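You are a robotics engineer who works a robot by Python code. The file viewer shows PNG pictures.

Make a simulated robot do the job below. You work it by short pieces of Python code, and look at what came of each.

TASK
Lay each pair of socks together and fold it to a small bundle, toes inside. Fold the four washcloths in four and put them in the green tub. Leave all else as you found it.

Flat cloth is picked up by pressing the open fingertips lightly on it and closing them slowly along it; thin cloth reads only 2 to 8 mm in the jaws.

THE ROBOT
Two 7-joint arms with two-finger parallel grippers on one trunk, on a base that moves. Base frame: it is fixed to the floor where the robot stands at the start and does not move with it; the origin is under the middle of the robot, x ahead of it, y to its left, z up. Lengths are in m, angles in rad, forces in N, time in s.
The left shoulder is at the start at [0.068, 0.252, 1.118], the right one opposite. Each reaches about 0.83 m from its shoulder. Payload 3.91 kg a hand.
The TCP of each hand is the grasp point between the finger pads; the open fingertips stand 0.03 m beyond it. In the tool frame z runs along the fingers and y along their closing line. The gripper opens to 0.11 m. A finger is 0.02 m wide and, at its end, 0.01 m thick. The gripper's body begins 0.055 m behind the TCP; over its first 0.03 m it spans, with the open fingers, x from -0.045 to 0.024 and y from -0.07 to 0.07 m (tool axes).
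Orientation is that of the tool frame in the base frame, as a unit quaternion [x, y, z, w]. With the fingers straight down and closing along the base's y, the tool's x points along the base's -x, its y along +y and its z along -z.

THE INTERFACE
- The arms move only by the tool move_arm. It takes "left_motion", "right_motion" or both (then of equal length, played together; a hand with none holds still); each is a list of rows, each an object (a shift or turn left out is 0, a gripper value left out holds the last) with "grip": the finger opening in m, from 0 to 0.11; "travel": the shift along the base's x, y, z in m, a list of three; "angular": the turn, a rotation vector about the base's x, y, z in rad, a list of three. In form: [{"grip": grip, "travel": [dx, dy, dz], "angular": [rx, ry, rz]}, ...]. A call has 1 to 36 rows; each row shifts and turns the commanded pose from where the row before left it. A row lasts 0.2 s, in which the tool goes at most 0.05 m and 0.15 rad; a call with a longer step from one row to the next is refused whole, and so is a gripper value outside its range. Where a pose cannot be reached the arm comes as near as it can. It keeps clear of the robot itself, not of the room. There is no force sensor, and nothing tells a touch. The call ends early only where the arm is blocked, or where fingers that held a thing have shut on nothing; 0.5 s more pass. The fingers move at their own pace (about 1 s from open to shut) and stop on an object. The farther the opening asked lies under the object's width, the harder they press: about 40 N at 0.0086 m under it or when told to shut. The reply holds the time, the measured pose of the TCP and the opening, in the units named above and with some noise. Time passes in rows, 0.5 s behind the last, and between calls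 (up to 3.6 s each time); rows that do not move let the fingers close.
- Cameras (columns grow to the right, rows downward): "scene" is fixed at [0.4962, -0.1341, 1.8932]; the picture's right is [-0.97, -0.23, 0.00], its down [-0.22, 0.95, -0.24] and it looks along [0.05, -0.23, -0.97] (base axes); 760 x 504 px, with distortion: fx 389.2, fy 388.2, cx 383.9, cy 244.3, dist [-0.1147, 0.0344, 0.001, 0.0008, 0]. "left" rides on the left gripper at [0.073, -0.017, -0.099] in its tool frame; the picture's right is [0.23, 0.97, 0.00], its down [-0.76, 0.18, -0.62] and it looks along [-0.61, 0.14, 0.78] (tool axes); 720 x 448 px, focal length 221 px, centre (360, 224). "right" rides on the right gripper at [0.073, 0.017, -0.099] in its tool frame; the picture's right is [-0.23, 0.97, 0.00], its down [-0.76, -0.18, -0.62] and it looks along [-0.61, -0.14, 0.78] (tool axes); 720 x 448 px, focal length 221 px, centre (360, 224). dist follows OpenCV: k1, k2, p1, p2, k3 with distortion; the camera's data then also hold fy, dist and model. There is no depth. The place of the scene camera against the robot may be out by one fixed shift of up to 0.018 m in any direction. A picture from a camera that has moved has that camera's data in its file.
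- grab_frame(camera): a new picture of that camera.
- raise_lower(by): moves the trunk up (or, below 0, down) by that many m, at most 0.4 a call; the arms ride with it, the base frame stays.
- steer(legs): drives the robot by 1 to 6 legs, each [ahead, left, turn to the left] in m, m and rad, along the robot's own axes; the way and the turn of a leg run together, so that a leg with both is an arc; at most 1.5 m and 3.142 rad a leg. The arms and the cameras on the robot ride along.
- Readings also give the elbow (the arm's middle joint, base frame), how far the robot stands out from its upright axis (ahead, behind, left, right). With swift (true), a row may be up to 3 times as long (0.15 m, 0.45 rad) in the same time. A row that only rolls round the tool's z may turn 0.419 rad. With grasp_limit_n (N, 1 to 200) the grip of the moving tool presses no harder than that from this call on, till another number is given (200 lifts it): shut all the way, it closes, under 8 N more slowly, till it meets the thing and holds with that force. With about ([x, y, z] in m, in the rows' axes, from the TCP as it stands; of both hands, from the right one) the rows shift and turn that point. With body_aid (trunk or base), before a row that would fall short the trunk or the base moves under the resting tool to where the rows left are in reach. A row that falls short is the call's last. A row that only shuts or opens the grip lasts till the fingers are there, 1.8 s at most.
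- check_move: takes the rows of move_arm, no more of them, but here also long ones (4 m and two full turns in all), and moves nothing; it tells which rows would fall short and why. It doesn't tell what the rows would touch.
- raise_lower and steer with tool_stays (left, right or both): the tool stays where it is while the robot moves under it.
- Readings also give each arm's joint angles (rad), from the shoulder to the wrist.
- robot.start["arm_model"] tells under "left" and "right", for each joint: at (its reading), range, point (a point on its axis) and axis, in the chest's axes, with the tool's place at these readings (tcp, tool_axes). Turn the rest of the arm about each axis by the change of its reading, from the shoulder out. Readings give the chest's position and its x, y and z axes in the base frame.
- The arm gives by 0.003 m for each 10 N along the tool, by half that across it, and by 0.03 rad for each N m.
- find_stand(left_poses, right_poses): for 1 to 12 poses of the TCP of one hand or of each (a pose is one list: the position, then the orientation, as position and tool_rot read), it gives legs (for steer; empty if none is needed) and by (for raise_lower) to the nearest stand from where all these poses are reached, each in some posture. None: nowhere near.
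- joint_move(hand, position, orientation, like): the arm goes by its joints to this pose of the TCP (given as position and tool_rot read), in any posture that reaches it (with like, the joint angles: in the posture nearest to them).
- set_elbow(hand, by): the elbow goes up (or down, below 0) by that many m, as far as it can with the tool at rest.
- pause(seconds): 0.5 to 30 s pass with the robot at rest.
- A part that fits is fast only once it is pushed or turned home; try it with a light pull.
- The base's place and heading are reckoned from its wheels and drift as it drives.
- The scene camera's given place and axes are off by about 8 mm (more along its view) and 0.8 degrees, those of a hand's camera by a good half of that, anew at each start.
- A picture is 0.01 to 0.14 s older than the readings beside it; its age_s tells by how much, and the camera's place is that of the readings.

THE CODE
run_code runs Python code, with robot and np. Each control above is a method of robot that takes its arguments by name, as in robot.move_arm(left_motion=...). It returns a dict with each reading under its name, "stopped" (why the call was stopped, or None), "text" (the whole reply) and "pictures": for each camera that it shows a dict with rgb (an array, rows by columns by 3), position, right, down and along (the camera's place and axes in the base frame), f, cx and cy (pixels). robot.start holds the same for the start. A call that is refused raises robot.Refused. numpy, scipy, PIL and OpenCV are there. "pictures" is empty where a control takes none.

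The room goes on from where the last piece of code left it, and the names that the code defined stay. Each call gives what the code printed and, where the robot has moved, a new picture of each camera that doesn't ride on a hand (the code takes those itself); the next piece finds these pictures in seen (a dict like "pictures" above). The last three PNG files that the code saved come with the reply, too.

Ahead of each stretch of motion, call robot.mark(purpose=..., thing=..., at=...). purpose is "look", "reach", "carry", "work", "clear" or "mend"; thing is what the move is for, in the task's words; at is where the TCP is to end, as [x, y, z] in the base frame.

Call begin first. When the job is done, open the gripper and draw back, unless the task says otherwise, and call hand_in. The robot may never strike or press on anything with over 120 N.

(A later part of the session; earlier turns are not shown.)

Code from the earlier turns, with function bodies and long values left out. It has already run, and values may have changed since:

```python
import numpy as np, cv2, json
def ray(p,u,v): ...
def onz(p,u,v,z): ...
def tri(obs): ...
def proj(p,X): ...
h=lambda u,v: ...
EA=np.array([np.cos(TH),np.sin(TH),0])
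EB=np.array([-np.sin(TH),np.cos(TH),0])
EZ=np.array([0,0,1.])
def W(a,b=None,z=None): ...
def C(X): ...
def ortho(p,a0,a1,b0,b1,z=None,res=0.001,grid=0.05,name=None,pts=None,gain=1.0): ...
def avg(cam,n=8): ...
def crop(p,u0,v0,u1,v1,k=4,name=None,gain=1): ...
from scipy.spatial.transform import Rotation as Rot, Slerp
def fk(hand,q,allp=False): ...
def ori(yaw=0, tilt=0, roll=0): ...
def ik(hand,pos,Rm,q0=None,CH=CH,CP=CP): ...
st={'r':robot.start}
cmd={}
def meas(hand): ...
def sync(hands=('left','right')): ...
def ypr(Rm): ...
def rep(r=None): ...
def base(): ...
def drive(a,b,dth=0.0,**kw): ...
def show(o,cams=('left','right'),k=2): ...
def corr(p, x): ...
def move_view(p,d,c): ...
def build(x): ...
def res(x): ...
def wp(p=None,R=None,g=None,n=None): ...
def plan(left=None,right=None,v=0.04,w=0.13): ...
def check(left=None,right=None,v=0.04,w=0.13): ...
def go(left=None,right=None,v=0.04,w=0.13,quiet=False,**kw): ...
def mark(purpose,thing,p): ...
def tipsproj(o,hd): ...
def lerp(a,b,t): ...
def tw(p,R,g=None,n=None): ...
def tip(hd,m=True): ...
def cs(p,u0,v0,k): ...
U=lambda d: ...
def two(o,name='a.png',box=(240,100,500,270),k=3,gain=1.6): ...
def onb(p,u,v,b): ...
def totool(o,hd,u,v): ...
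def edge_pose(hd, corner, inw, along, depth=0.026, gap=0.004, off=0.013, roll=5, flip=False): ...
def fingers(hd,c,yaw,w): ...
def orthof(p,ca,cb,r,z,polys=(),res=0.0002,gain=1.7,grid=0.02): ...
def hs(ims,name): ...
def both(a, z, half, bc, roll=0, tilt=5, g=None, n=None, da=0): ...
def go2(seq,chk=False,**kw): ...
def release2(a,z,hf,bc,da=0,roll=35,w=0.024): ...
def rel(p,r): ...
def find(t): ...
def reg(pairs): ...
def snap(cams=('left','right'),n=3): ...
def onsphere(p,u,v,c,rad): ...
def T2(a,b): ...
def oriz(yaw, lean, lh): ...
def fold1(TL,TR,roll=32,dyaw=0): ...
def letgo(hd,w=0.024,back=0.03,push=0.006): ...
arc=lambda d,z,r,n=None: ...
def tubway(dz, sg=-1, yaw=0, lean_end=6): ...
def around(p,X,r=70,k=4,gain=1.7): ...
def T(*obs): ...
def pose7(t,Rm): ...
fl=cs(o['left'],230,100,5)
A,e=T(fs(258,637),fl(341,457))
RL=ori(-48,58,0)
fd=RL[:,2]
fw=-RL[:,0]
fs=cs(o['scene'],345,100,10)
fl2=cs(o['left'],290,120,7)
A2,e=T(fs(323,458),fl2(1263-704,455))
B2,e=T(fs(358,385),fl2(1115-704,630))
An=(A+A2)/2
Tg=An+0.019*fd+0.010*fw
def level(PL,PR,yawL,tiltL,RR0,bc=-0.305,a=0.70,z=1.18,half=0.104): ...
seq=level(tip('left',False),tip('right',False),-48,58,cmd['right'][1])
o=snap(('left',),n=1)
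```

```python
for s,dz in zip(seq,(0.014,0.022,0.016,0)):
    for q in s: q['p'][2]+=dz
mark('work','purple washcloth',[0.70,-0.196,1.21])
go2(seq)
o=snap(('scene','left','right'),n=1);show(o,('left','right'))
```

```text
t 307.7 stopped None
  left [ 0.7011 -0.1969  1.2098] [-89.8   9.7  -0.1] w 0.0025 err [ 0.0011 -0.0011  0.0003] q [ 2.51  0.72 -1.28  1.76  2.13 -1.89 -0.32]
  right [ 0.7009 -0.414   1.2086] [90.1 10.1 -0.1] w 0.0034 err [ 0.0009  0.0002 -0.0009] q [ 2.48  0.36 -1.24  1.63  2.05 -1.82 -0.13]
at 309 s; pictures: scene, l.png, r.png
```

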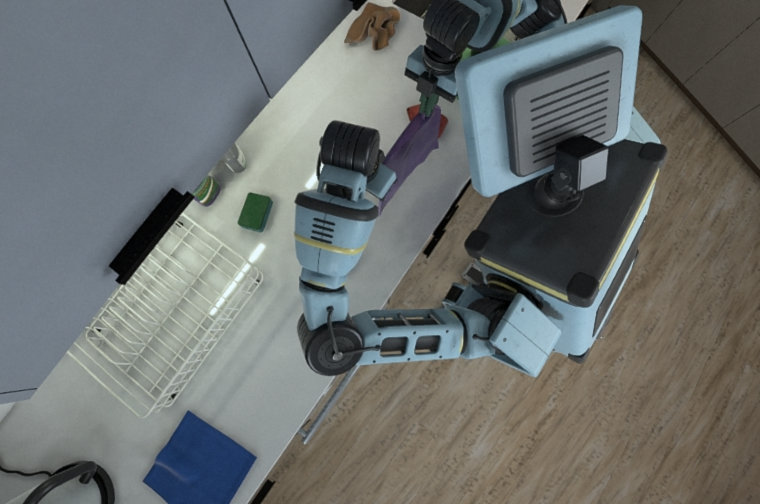

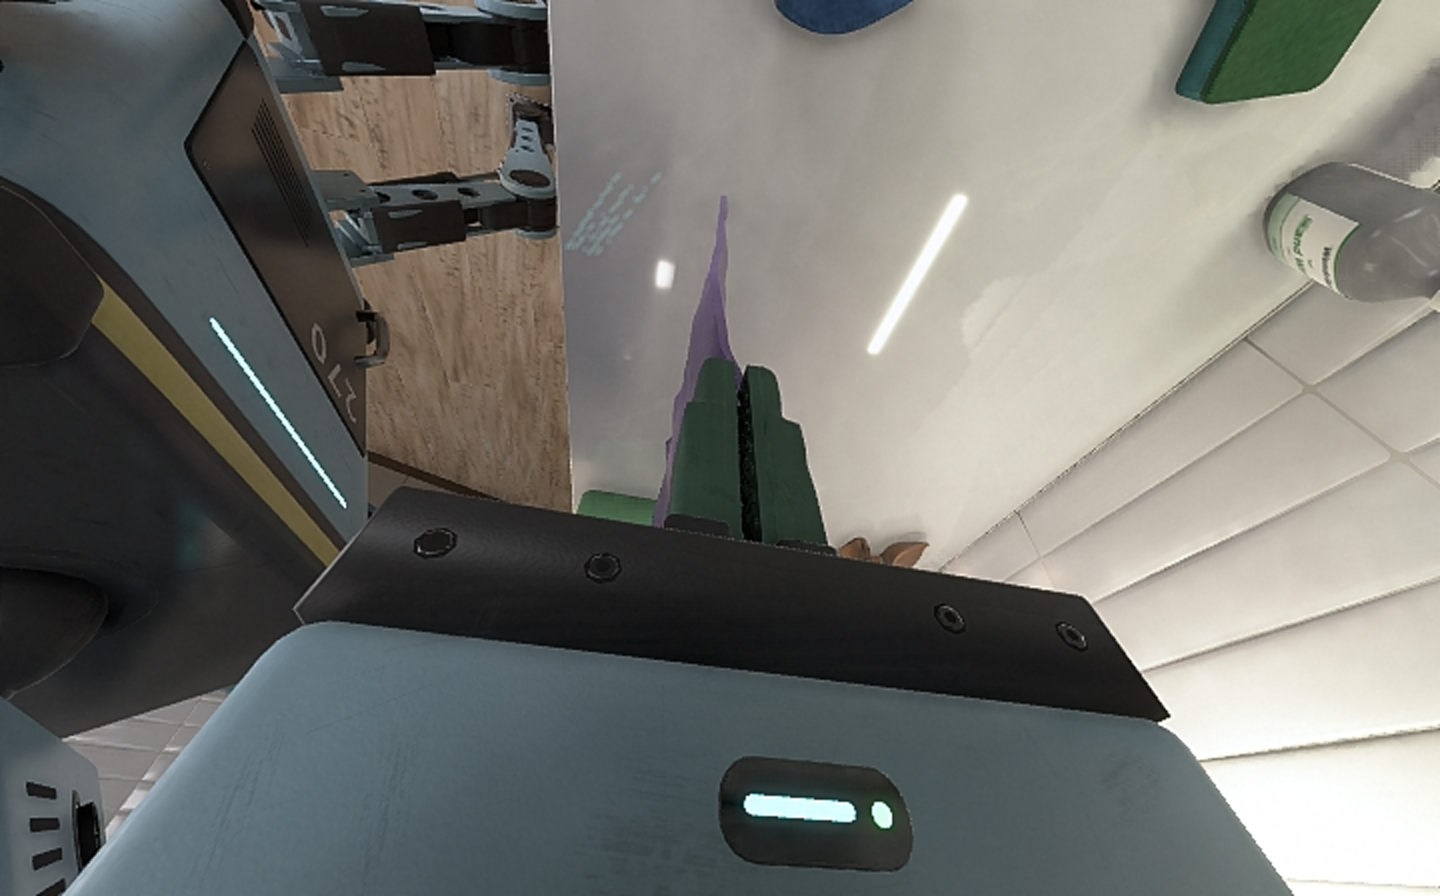

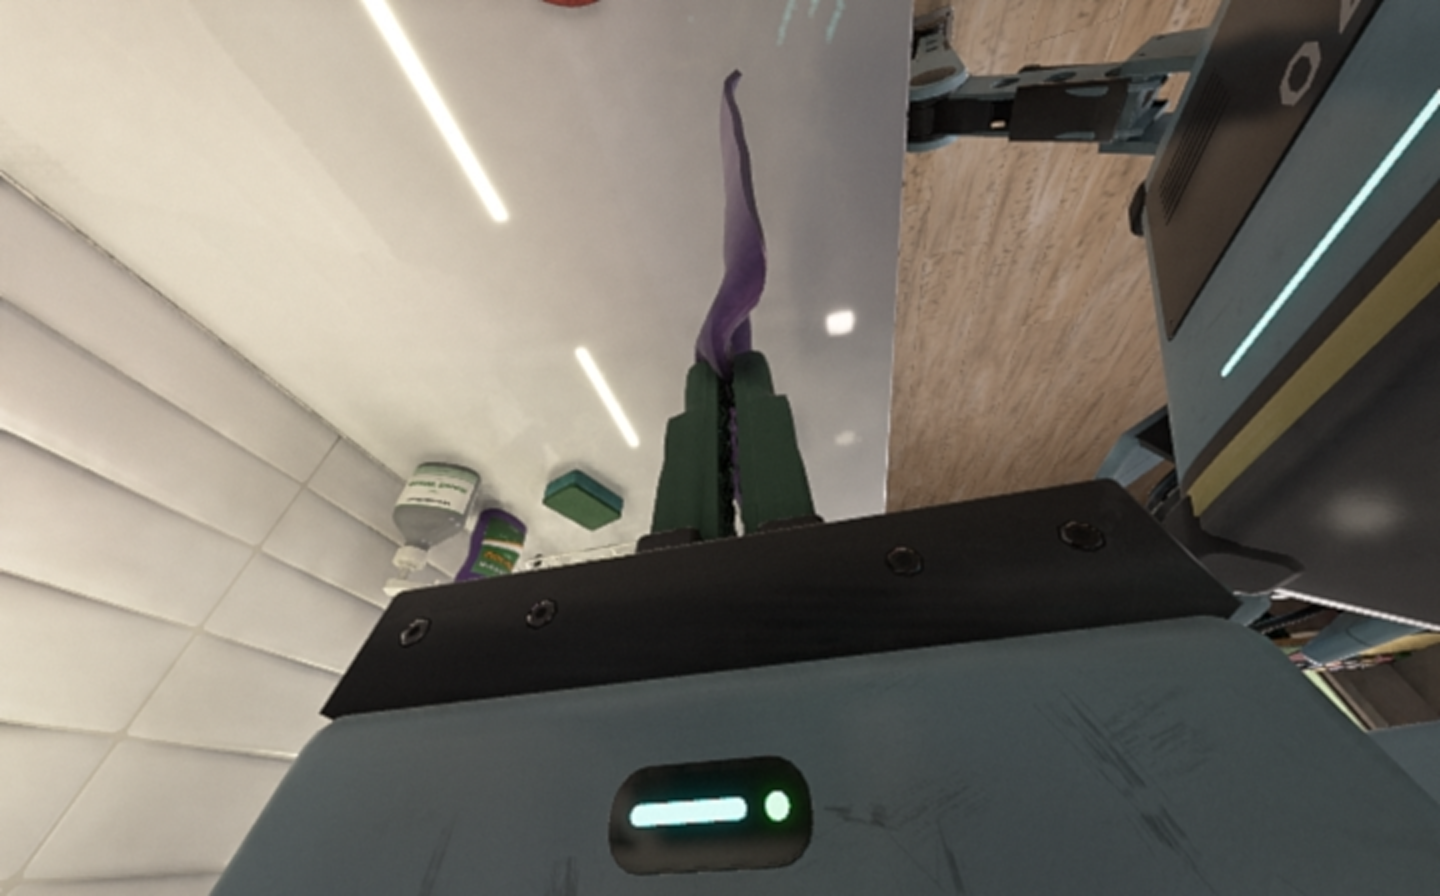

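```python
o=snap(('scene','left','right'),n=2)
for z in(0.93,0.945,0.96): print(z,np.round(C(onz(o['left'],*h(724,196),z)),3),np.round(C(onz(o['right'],*h(738,72),z)),3))
def orthov(p,a,b0,b1,z0,z1,res=0.0004,gain=1.8):
    bb=np.arange(b1,b0,-res);zz=np.arange(z1,z0,-res);B,Z=np.meshgrid(bb,zz)
    X=a*EA+B[...,None]*EB+Z[...,None]*EZ;uv=proj(p,X).astype(np.float32)
    im=cv2.remap(p['rgb'],uv[...,0],uv[...,1],cv2.INTER_CUBIC);im=np.ascontiguousarray(np.clip(255*(im/255.)**(1/gain),0,255).astype(np.uint8))
    for z in np.arange(np.ceil(z0/0.05)*0.05,z1,0.05):
        y=int((z1-z)/res);cv2.line(im,(0,y),(im.shape[1],y),(255,255,0),1);cv2.putText(im,'%.2f'%z,(0,y-2),0,0.45,(255,0,0),1)
    for b in np.arange(np.ceil(b0/0.05)*0.05,b1,0.05):
        x=int((b1-b)/res);cv2.line(im,(x,0),(x,im.shape[0]),(255,255,0),1);cv2.putText(im,'%.2f'%b,(x-18,12),0,0.45,(255,0,0),1)
    return im
hs([crop(o['scene'],360,80,470,230,6,gain=1.8),orthov(o['scene'],0.70,-0.48,-0.14,0.9,1.22)],'a.png')
```

```text
0.93 [ 0.692 -0.224  0.93 ] [ 0.674 -0.446  0.93 ]
0.945 [ 0.691 -0.219  0.945] [ 0.675 -0.448  0.945]
0.96 [ 0.691 -0.214  0.96 ] [ 0.675 -0.451  0.96 ]
at 311 s; pictures: a.png
```

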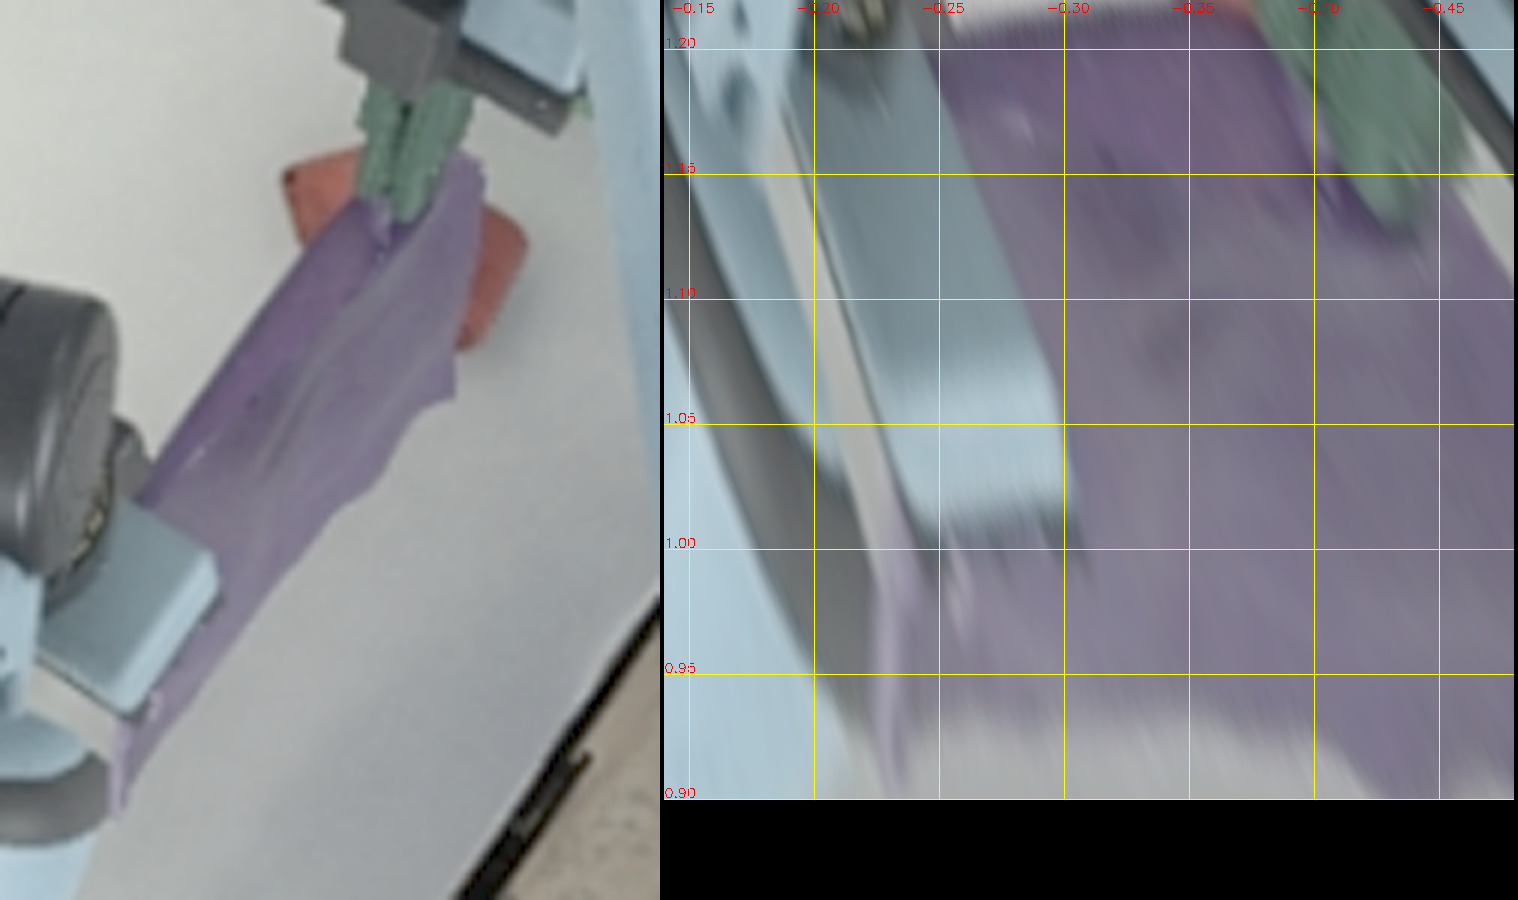

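```python
fs=cs(o['scene'],360,80,6)
hs([crop(o['left'],330,80,400,200,7,gain=2),crop(o['right'],335,20,405,200,5,gain=2)],'a.png')
print(T(fs(455,397),(o['right'],*h(738,72))),T(fs(118,820),(o['left'],*h(724,196))))
print('bulge',T(fs(482,168),(o['right'],*h(765,262))))
```

```text
(array([ 0.6761, -0.4539,  0.98  ]), [0.0, 0.0]) (array([ 0.691 , -0.2178,  0.9474]), [0.0003, 0.0003])
bulge (array([ 0.683 , -0.4394,  1.1661]), [0.0005, 0.0005])
at 311 s; pictures: a.png
```

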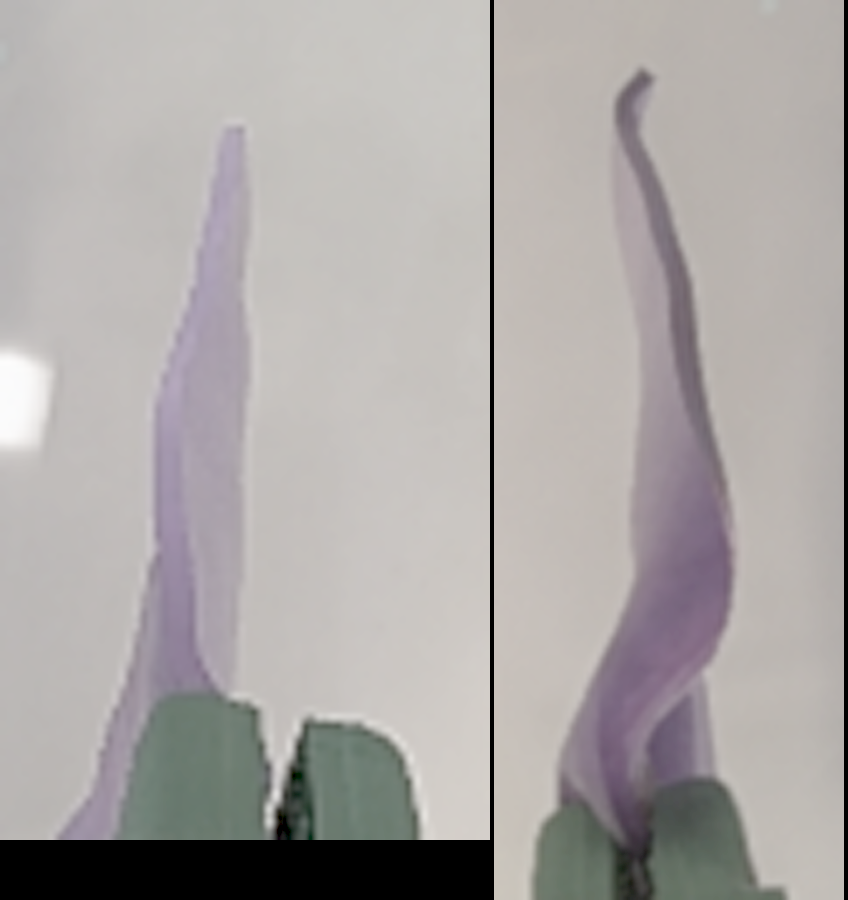

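```python
def both2(a,z,roll,dzr,dar=0,tl=8,tr=28,bl=-0.199,br=-0.410,n=None):
    return tw([a,bl,z],ori(-90,tl,roll),None,n),tw([a+dar,br,z+dzr],ori(90,tr,-roll),None,n)
seq=[both2(0.695,1.165,0,-0.026,tr=32,n=4)]
go2(seq,chk=True);robot.pause(seconds=0.5)
o=snap(('scene','left','right'),n=1)
hs([crop(o['scene'],360,80,470,230,6,gain=1.8),crop(o['left'],320,60,400,200,6,gain=2),crop(o['right'],320,0,420,200,4,gain=2)],'a.png')
```

```text
4 rows: every row is in reach
t 312.4 stopped None
  left [ 0.6959 -0.1958  1.194 ] [-90.1   7.6   0.2] w 0.0025 err [ 0.0009 -0.001  -0.0007] q [ 2.51  0.73 -1.31  1.82  2.11 -1.87 -0.31]
  right [ 0.6959 -0.4252  1.1635] [90.  32.1  0.1] w 0.0034 err [ 0.0009  0.0007 -0.0009] q [ 2.24  0.61 -1.13  1.92  2.   -1.46 -0.14]
at 314 s; pictures: scene, a.png
```

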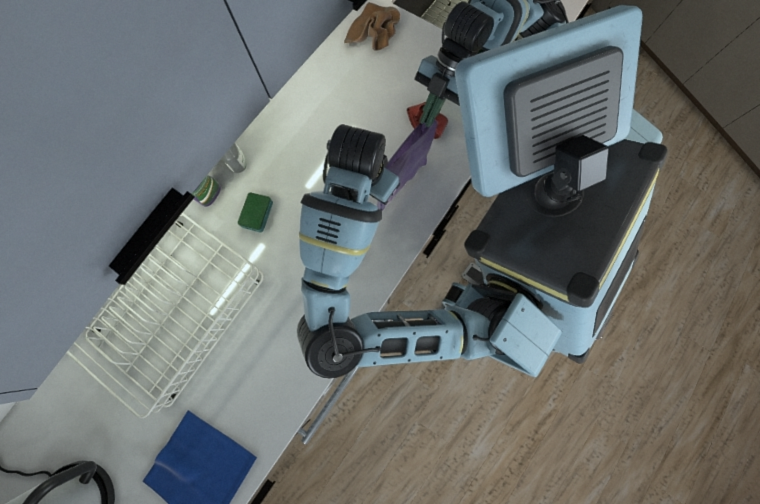

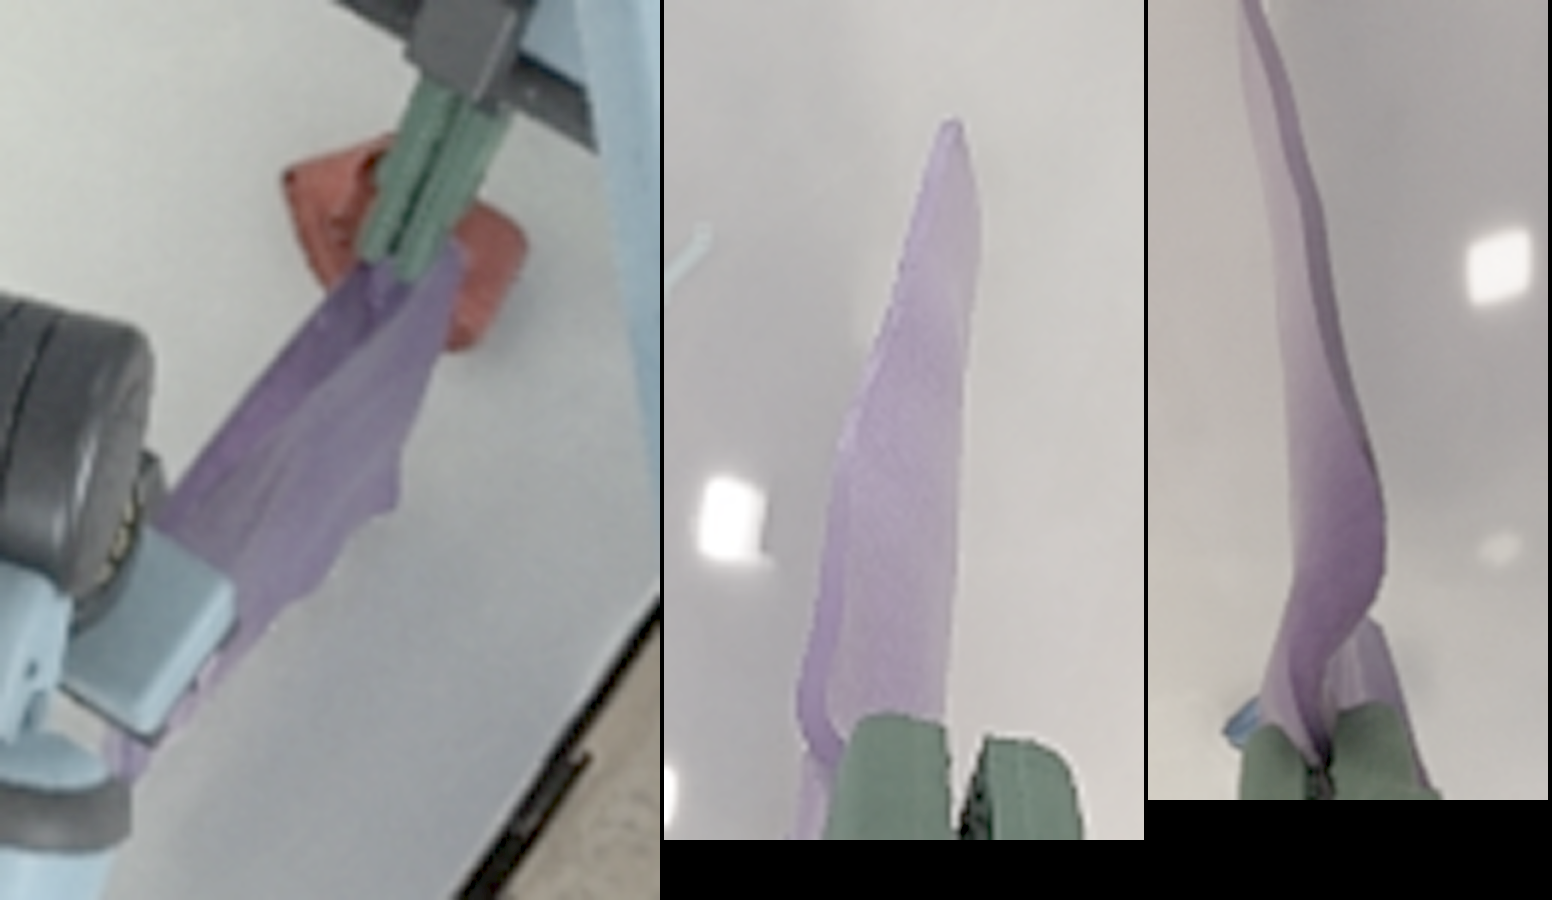

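```python
fs=cs(o['scene'],360,80,6);fl=cs(o['left'],320,60,6)
for z in(0.915,0.93,0.945,0.96): print(z,np.round(C(onz(*fl(291,120),z)),3),np.round(C(onz(*fs(397,507),z)),3))
print(np.round(onsphere(*fs(397,507),tip('right'),0.205),3))
```

```text
0.915 [ 0.691 -0.187  0.915] [ 0.68  -0.425  0.915]
0.93 [ 0.69  -0.184  0.93 ] [ 0.677 -0.418  0.93 ]
0.945 [ 0.69  -0.181  0.945] [ 0.674 -0.411  0.945]
0.96 [ 0.689 -0.178  0.96 ] [ 0.671 -0.404  0.96 ]
[ 0.676 -0.416  0.934]
at 314 s; pictures: none, as the robot has not moved
```

```python
mark('work','purple washcloth',[0.848,-0.196,1.065])
seq=[both2(0.708,1.158,0,-0.027,0.004,tl=8,tr=32,n=2),both2(0.74,1.133,0,-0.027,0.004,tl=7,tr=31,n=2),both2(0.848,1.035,0,-0.028,0.002,tl=5,tr=28,n=6)]
go2(seq,chk=True)
o=snap(('scene','left','right'),n=2)
hs([ortho(o['left'],0.64,0.92,-0.47,-0.14,z=0.915,res=0.0004,grid=0.02,gain=1.6),ortho(o['right'],0.64,0.92,-0.47,-0.14,z=0.915,res=0.0004,grid=0.02,gain=1.6)],'a.png')
ortho(o['scene'],0.64,0.92,-0.47,-0.14,z=0.915,res=0.0004,grid=0.02,gain=1.6,name='b.png');None
```

```text
10 rows: every row is in reach
t 316.0 stopped None
  left [ 0.849  -0.1974  1.064 ] [-89.8   4.9  -0. ] w 0.0025 err [ 0.001  -0.001  -0.0009] q [ 2.31  0.56 -1.56  1.42  1.81 -1.68 -0.68]
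  right [ 0.8509 -0.4228  1.0331] [90.  28.1  0.2] w 0.0034 err [ 0.0009  0.0013 -0.0004] q [ 2.05  0.44 -1.31  1.42  1.8  -1.41 -0.59]
at 316 s; pictures: scene, a.png, b.png
```

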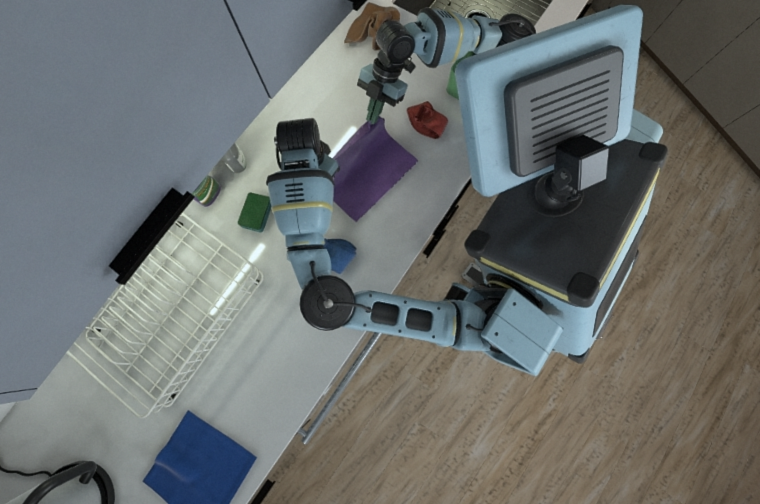

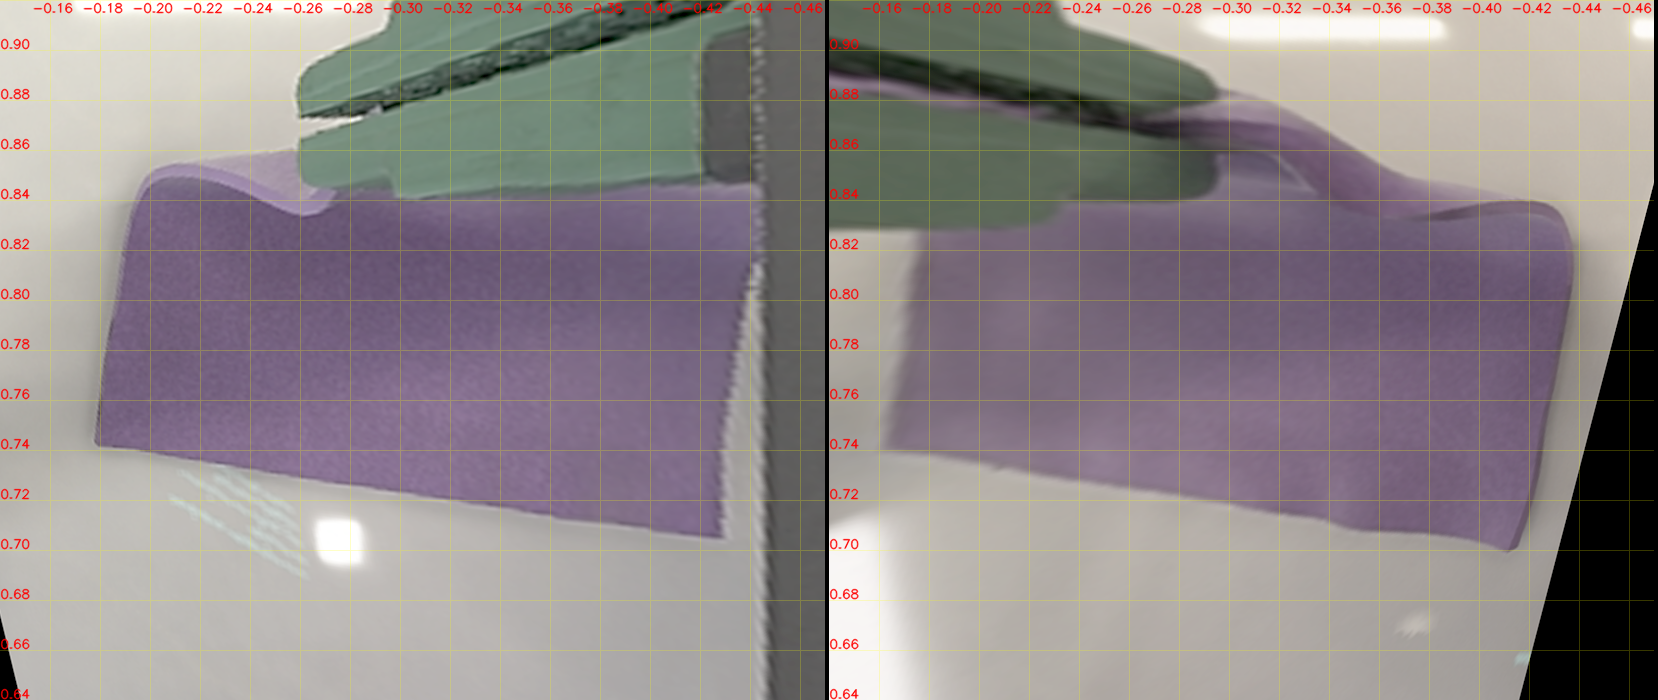

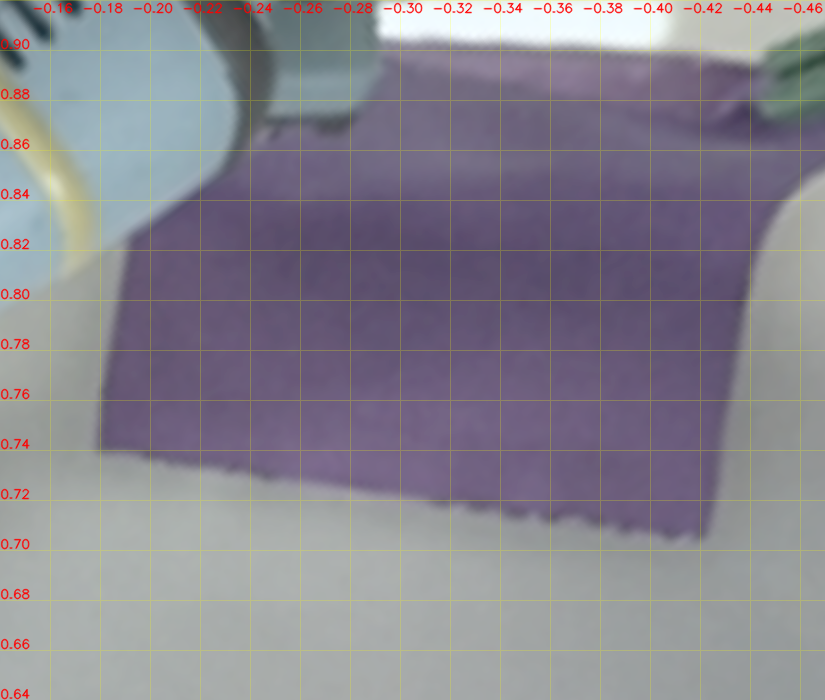

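```python
def fold1b(TL,TR,roll=32,dyaw=0,tr0=28,tr1=20,zr=1.027,zend=0.929):
    PL,PR=tip('left',False),tip('right',False);PR[2]=zr;seq=[]
    for fa,fz,fr,fb in[(0.29,0.90,0.23,0.4),(0.61,0.68,0.5,0.7),(0.85,0.36,0.77,0.92),(0.97,0.12,0.94,1),(1,0,1,1)]:
        s=[]
        for P0,T_,sg in((PL,TL,1),(PR,TR,-1)):
            p=[P0[0]+(T_[0]-P0[0])*fa,P0[1]+(T_[1]-P0[1])*fb,zend+(P0[2]-zend)*fz]
            tl=4*(1-fr) if sg>0 else tr0+(tr1-tr0)*fr
            s.append(tw(p,ori(-90*sg+dyaw*fb,tl,sg*roll*fr),n=2 if fa<1 else 1))
        seq.append(s)
    return seq
seq=fold1b((0.7544,-0.196),(0.7252,-0.4072),dyaw=-8.5,tr1=24)
seq[0][0]['p'][0]+=0.008;seq[0][1]['p'][1]-=0.006;seq[0][0]['p'][1]-=0.005
check([s[0] for s in seq],[s[1] for s in seq])
mark('work','purple washcloth',[0.738,-0.194,0.955])
go2(seq[:3])
o=snap(('scene','left','right'),n=2);show(o,('left','right'))
ortho(o['scene'],0.64,0.92,-0.47,-0.14,z=0.915,res=0.0004,grid=0.02,gain=1.6,name='b.png');None
```

```text
9 rows: every row is in reach
t 318.0 stopped None
  left [ 0.7567 -0.1939  0.9938] [-98.    0.9  24.7] w 0.0025 err [ 0.0006  0.0002 -0.0006] q [ 2.24  0.86 -1.62  2.21  1.31 -1.41 -0.33]
  right [ 0.7311 -0.4163  0.9882] [ 82.2  24.9 -24.3] w 0.0034 err [ 0.0011  0.0008 -0.0008] q [ 2.07  0.59 -1.49  2.24  1.1  -1.33  0.36]
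at 318 s; pictures: scene, l.png, r.png, b.png
```

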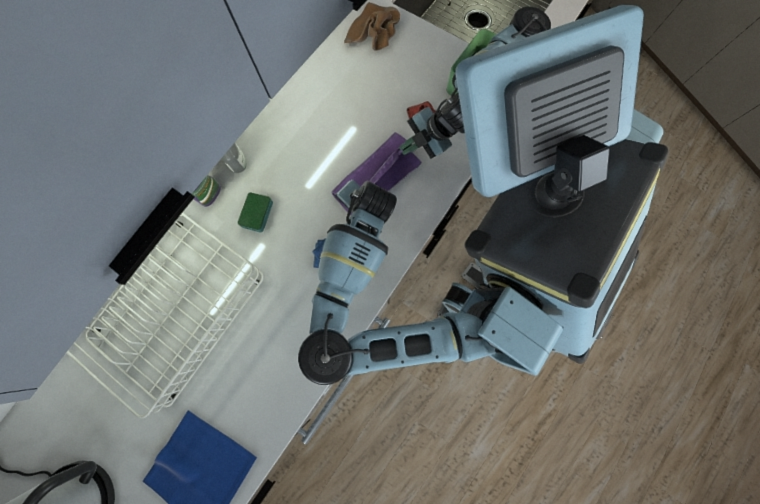

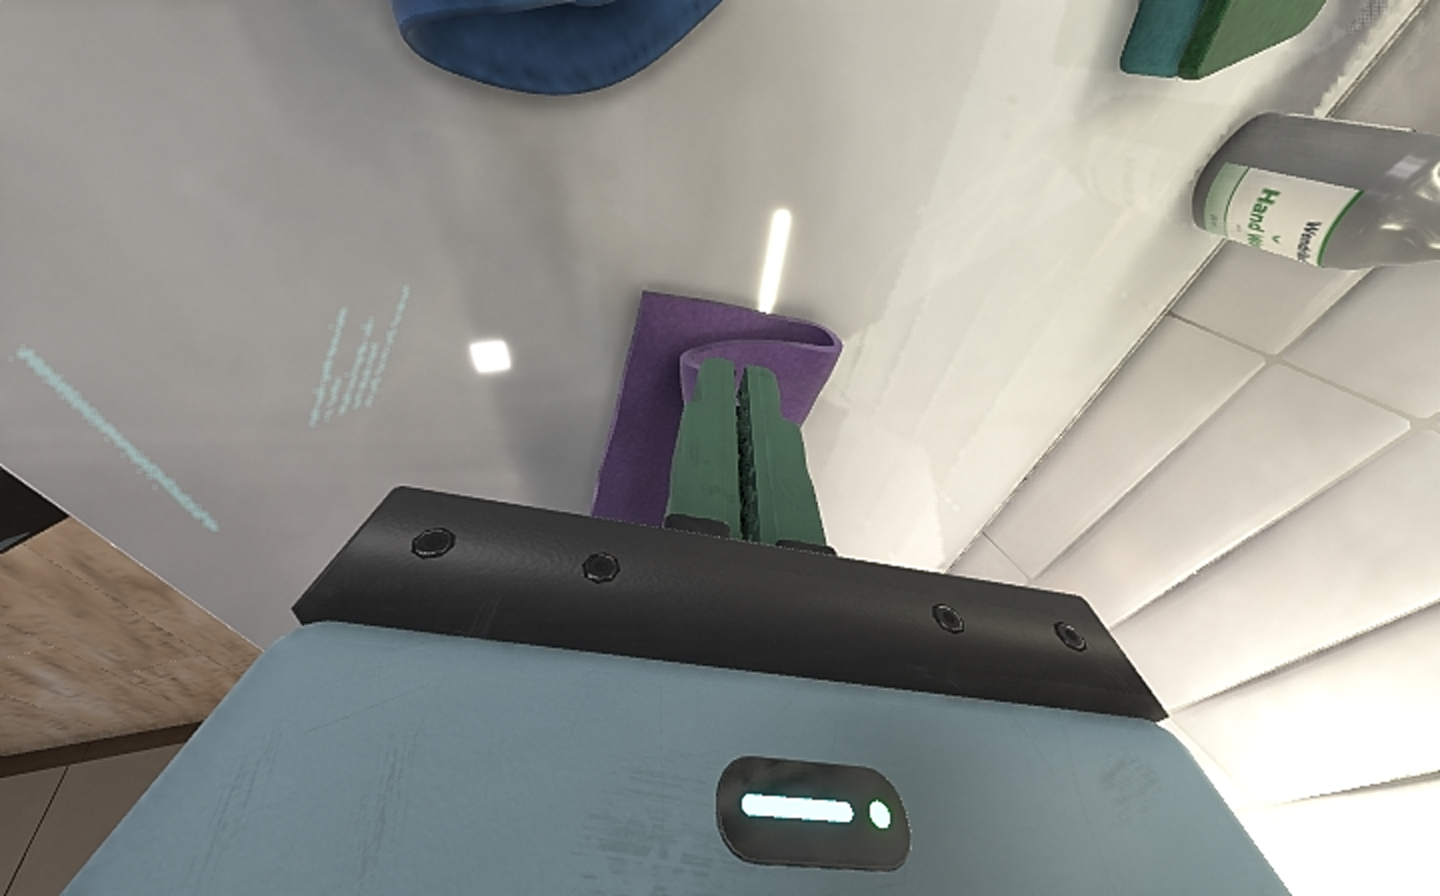

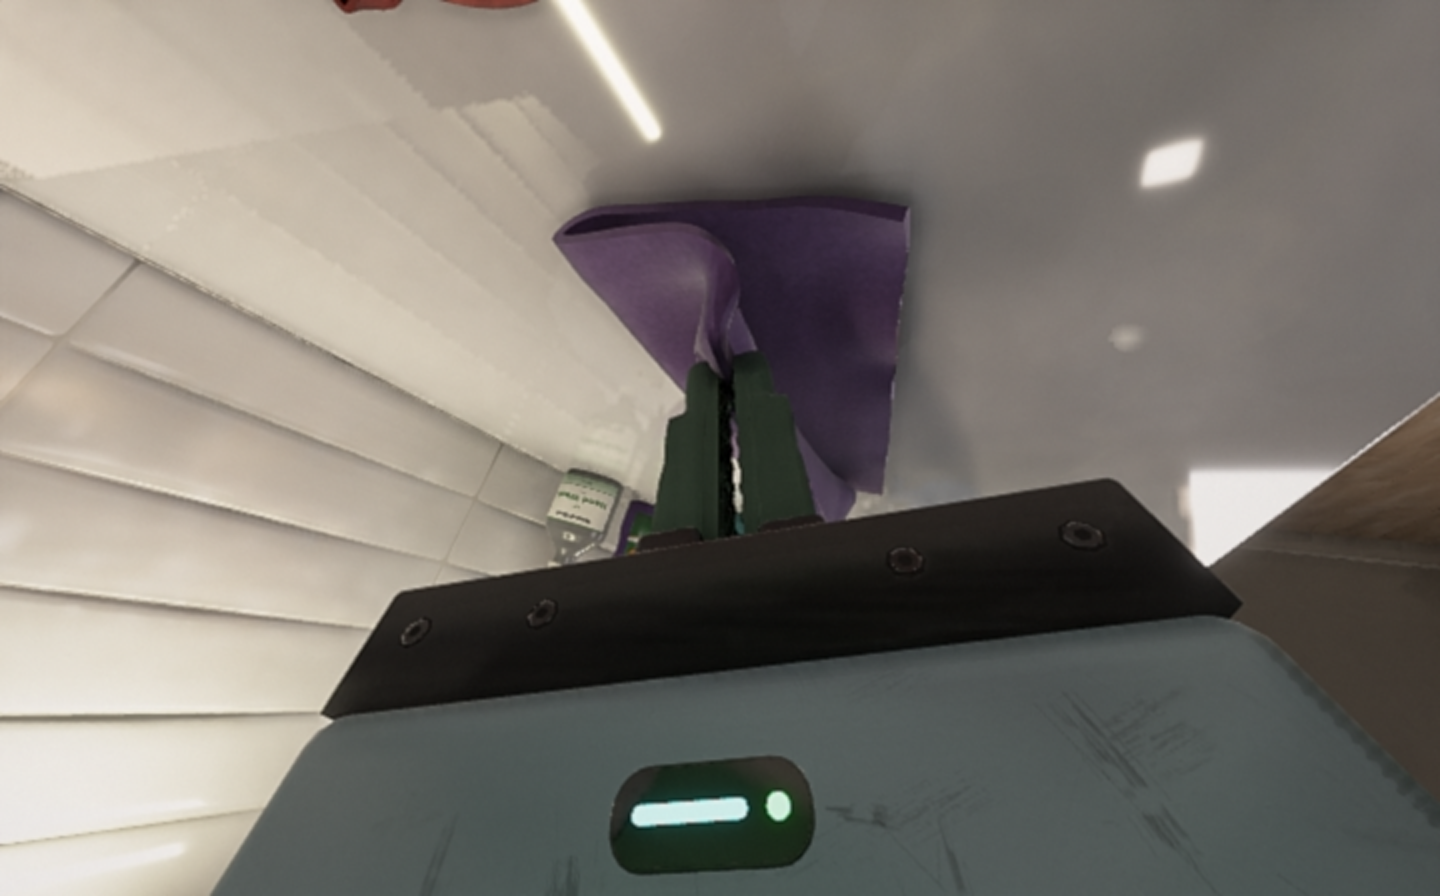

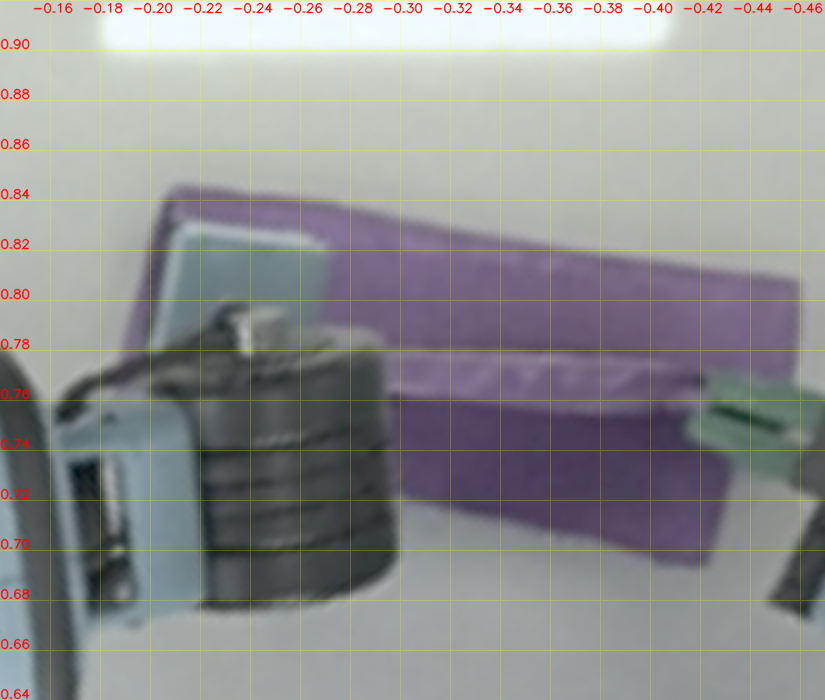

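```python
hs([ortho(o['left'],0.66,0.90,-0.36,-0.14,z=0.916,res=0.0003,grid=0.02,gain=1.9),ortho(o['right'],0.66,0.90,-0.48,-0.26,z=0.916,res=0.0003,grid=0.02,gain=1.9)],'a.png')
hs([crop(o['left'],300,130,440,230,6,gain=2.2),crop(o['right'],265,85,465,225,5,gain=2.2)],'b.png')
print(tip('left'),tip('right'))
print(np.round(C(onz(o['left'],*h(642,292),0.916)),4),np.round(C(onz(o['right'],*h(908,207),0.918)),4),np.round(C(onz(o['right'],*h(881,493),0.916)),4))
print('fold',np.round(C(onz(o['left'],*h(841,345),0.921)),4),np.round(C(onz(o['right'],*h(553,238),0.921)),4))
```

```text
[ 0.769  -0.1961  0.9665] [ 0.7449 -0.4066  0.9634]
[ 0.7523 -0.1817  0.916 ] [ 0.6932 -0.4193  0.918 ] [ 0.7556 -0.1701  0.916 ]
fold [ 0.8533 -0.2131  0.921 ] [ 0.8155 -0.4481  0.921 ]
at 318 s; pictures: a.png, b.png
```

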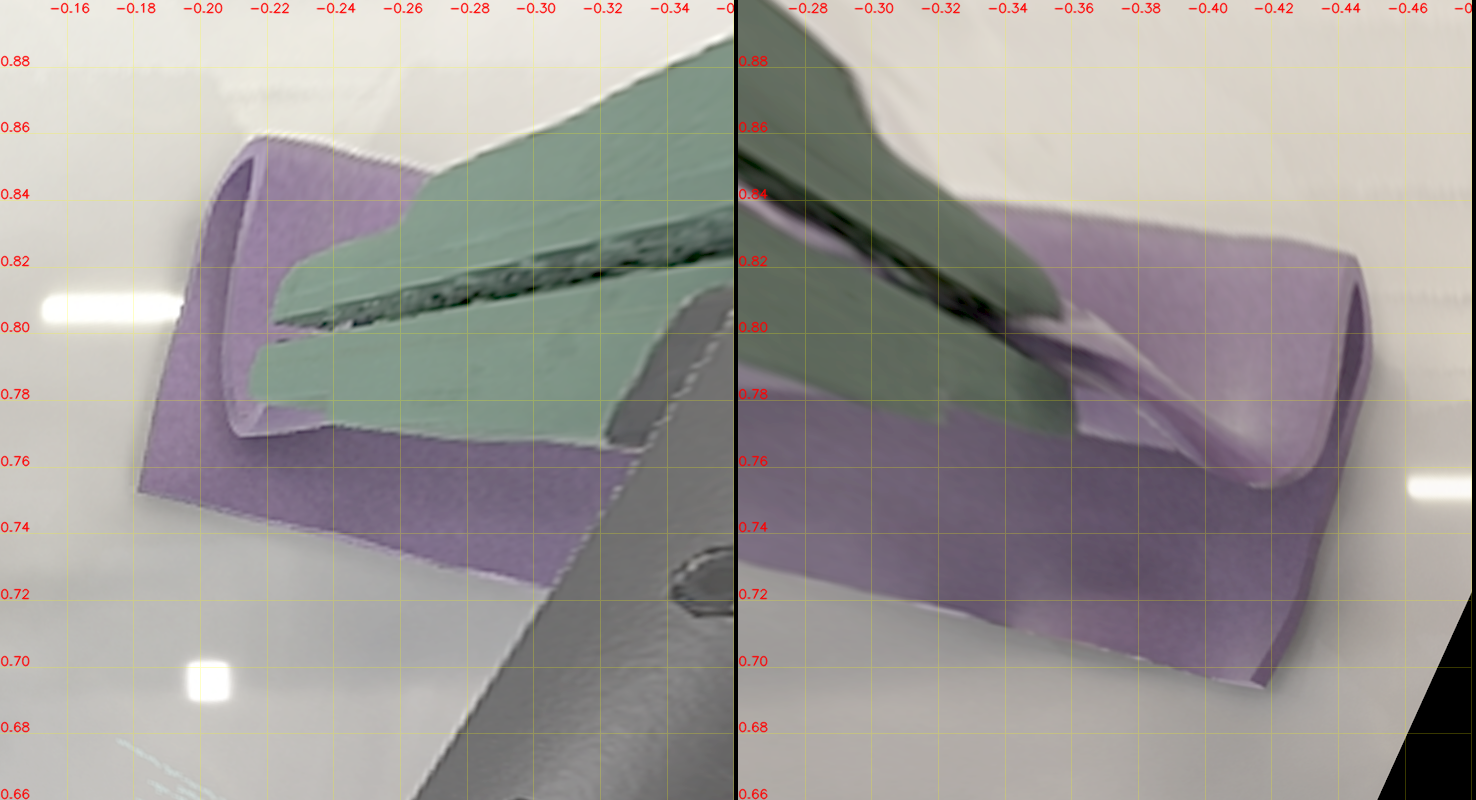

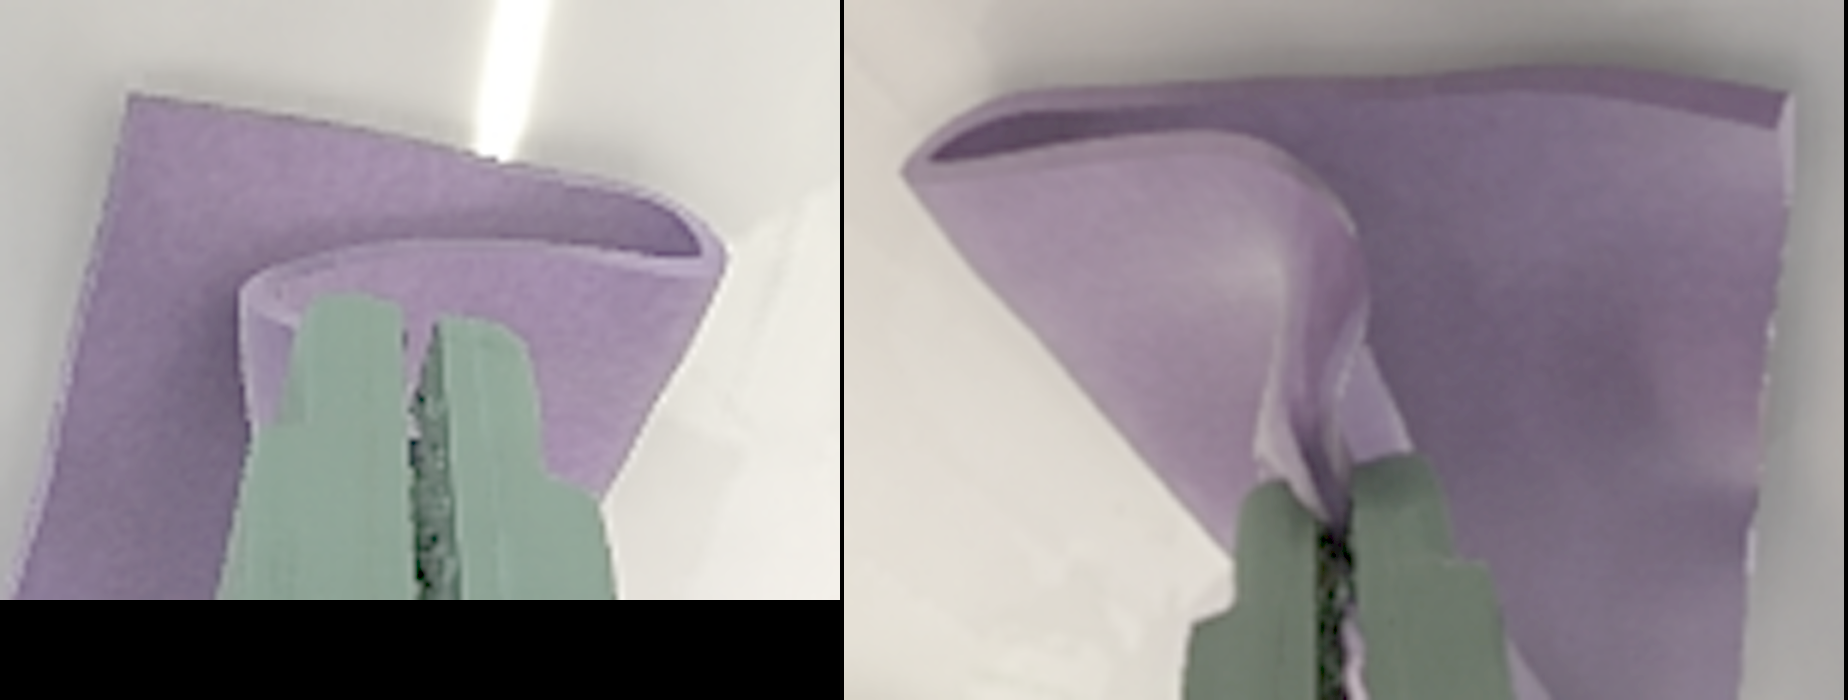

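```python
def cf(H,ang,s,z,roll,tl=2,tr=27,half=0.1055,dsr=0,dzr=0,n=2,dv=0):
    u=U(ang);v=U(ang+90);H=np.array(H)+dv*v
    return tw([*(H+s*u+half*v),z],ori(-90+ang,tl,roll),None,n),tw([*(H+(s+dsr)*u-half*v),z+dzr],ori(90+ang,tr,-roll),None,n)
H=(0.7225,-0.301)
mark('mend','purple washcloth',[0.875,-0.228,1.055])
seq=[cf(H,-12,0.06,0.995,16,dsr=0.005),cf(H,-13,0.10,1.022,8,dzr=-0.003),cf(H,-14,0.132,1.024,2,dzr=-0.004)]
go2(seq,chk=True)
o=snap(('scene','left','right'),n=2)
hs([ortho(o['left'],0.64,0.92,-0.47,-0.14,z=0.916,res=0.0004,grid=0.02,gain=1.6),ortho(o['right'],0.64,0.92,-0.47,-0.14,z=0.916,res=0.0004,grid=0.02,gain=1.6)],'a.png')
ortho(o['scene'],0.64,0.92,-0.47,-0.14,z=0.916,res=0.0004,grid=0.02,gain=1.6,name='b.png');print(tip('left'),tip('right'))
```

```text
6 rows: every row is in reach
t 319.7 stopped None
  left [ 0.8766 -0.2292  1.0529] [-104.2    1.8    2. ] w 0.0025 err [ 0.0013  0.0001 -0.0011] q [ 2.28  0.43 -1.56  1.28  1.74 -1.68 -0.95]
  right [ 0.8218 -0.4483  1.0452] [76.3 27.  -2.1] w 0.0034 err [ 0.001  -0.0001 -0.0015] q [ 2.08  0.58 -1.33  1.7   1.68 -1.35 -0.2 ]
[ 0.8774 -0.2304  1.0229] [ 0.826  -0.4353  1.0185]
at 320 s; pictures: scene, a.png, b.png
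```

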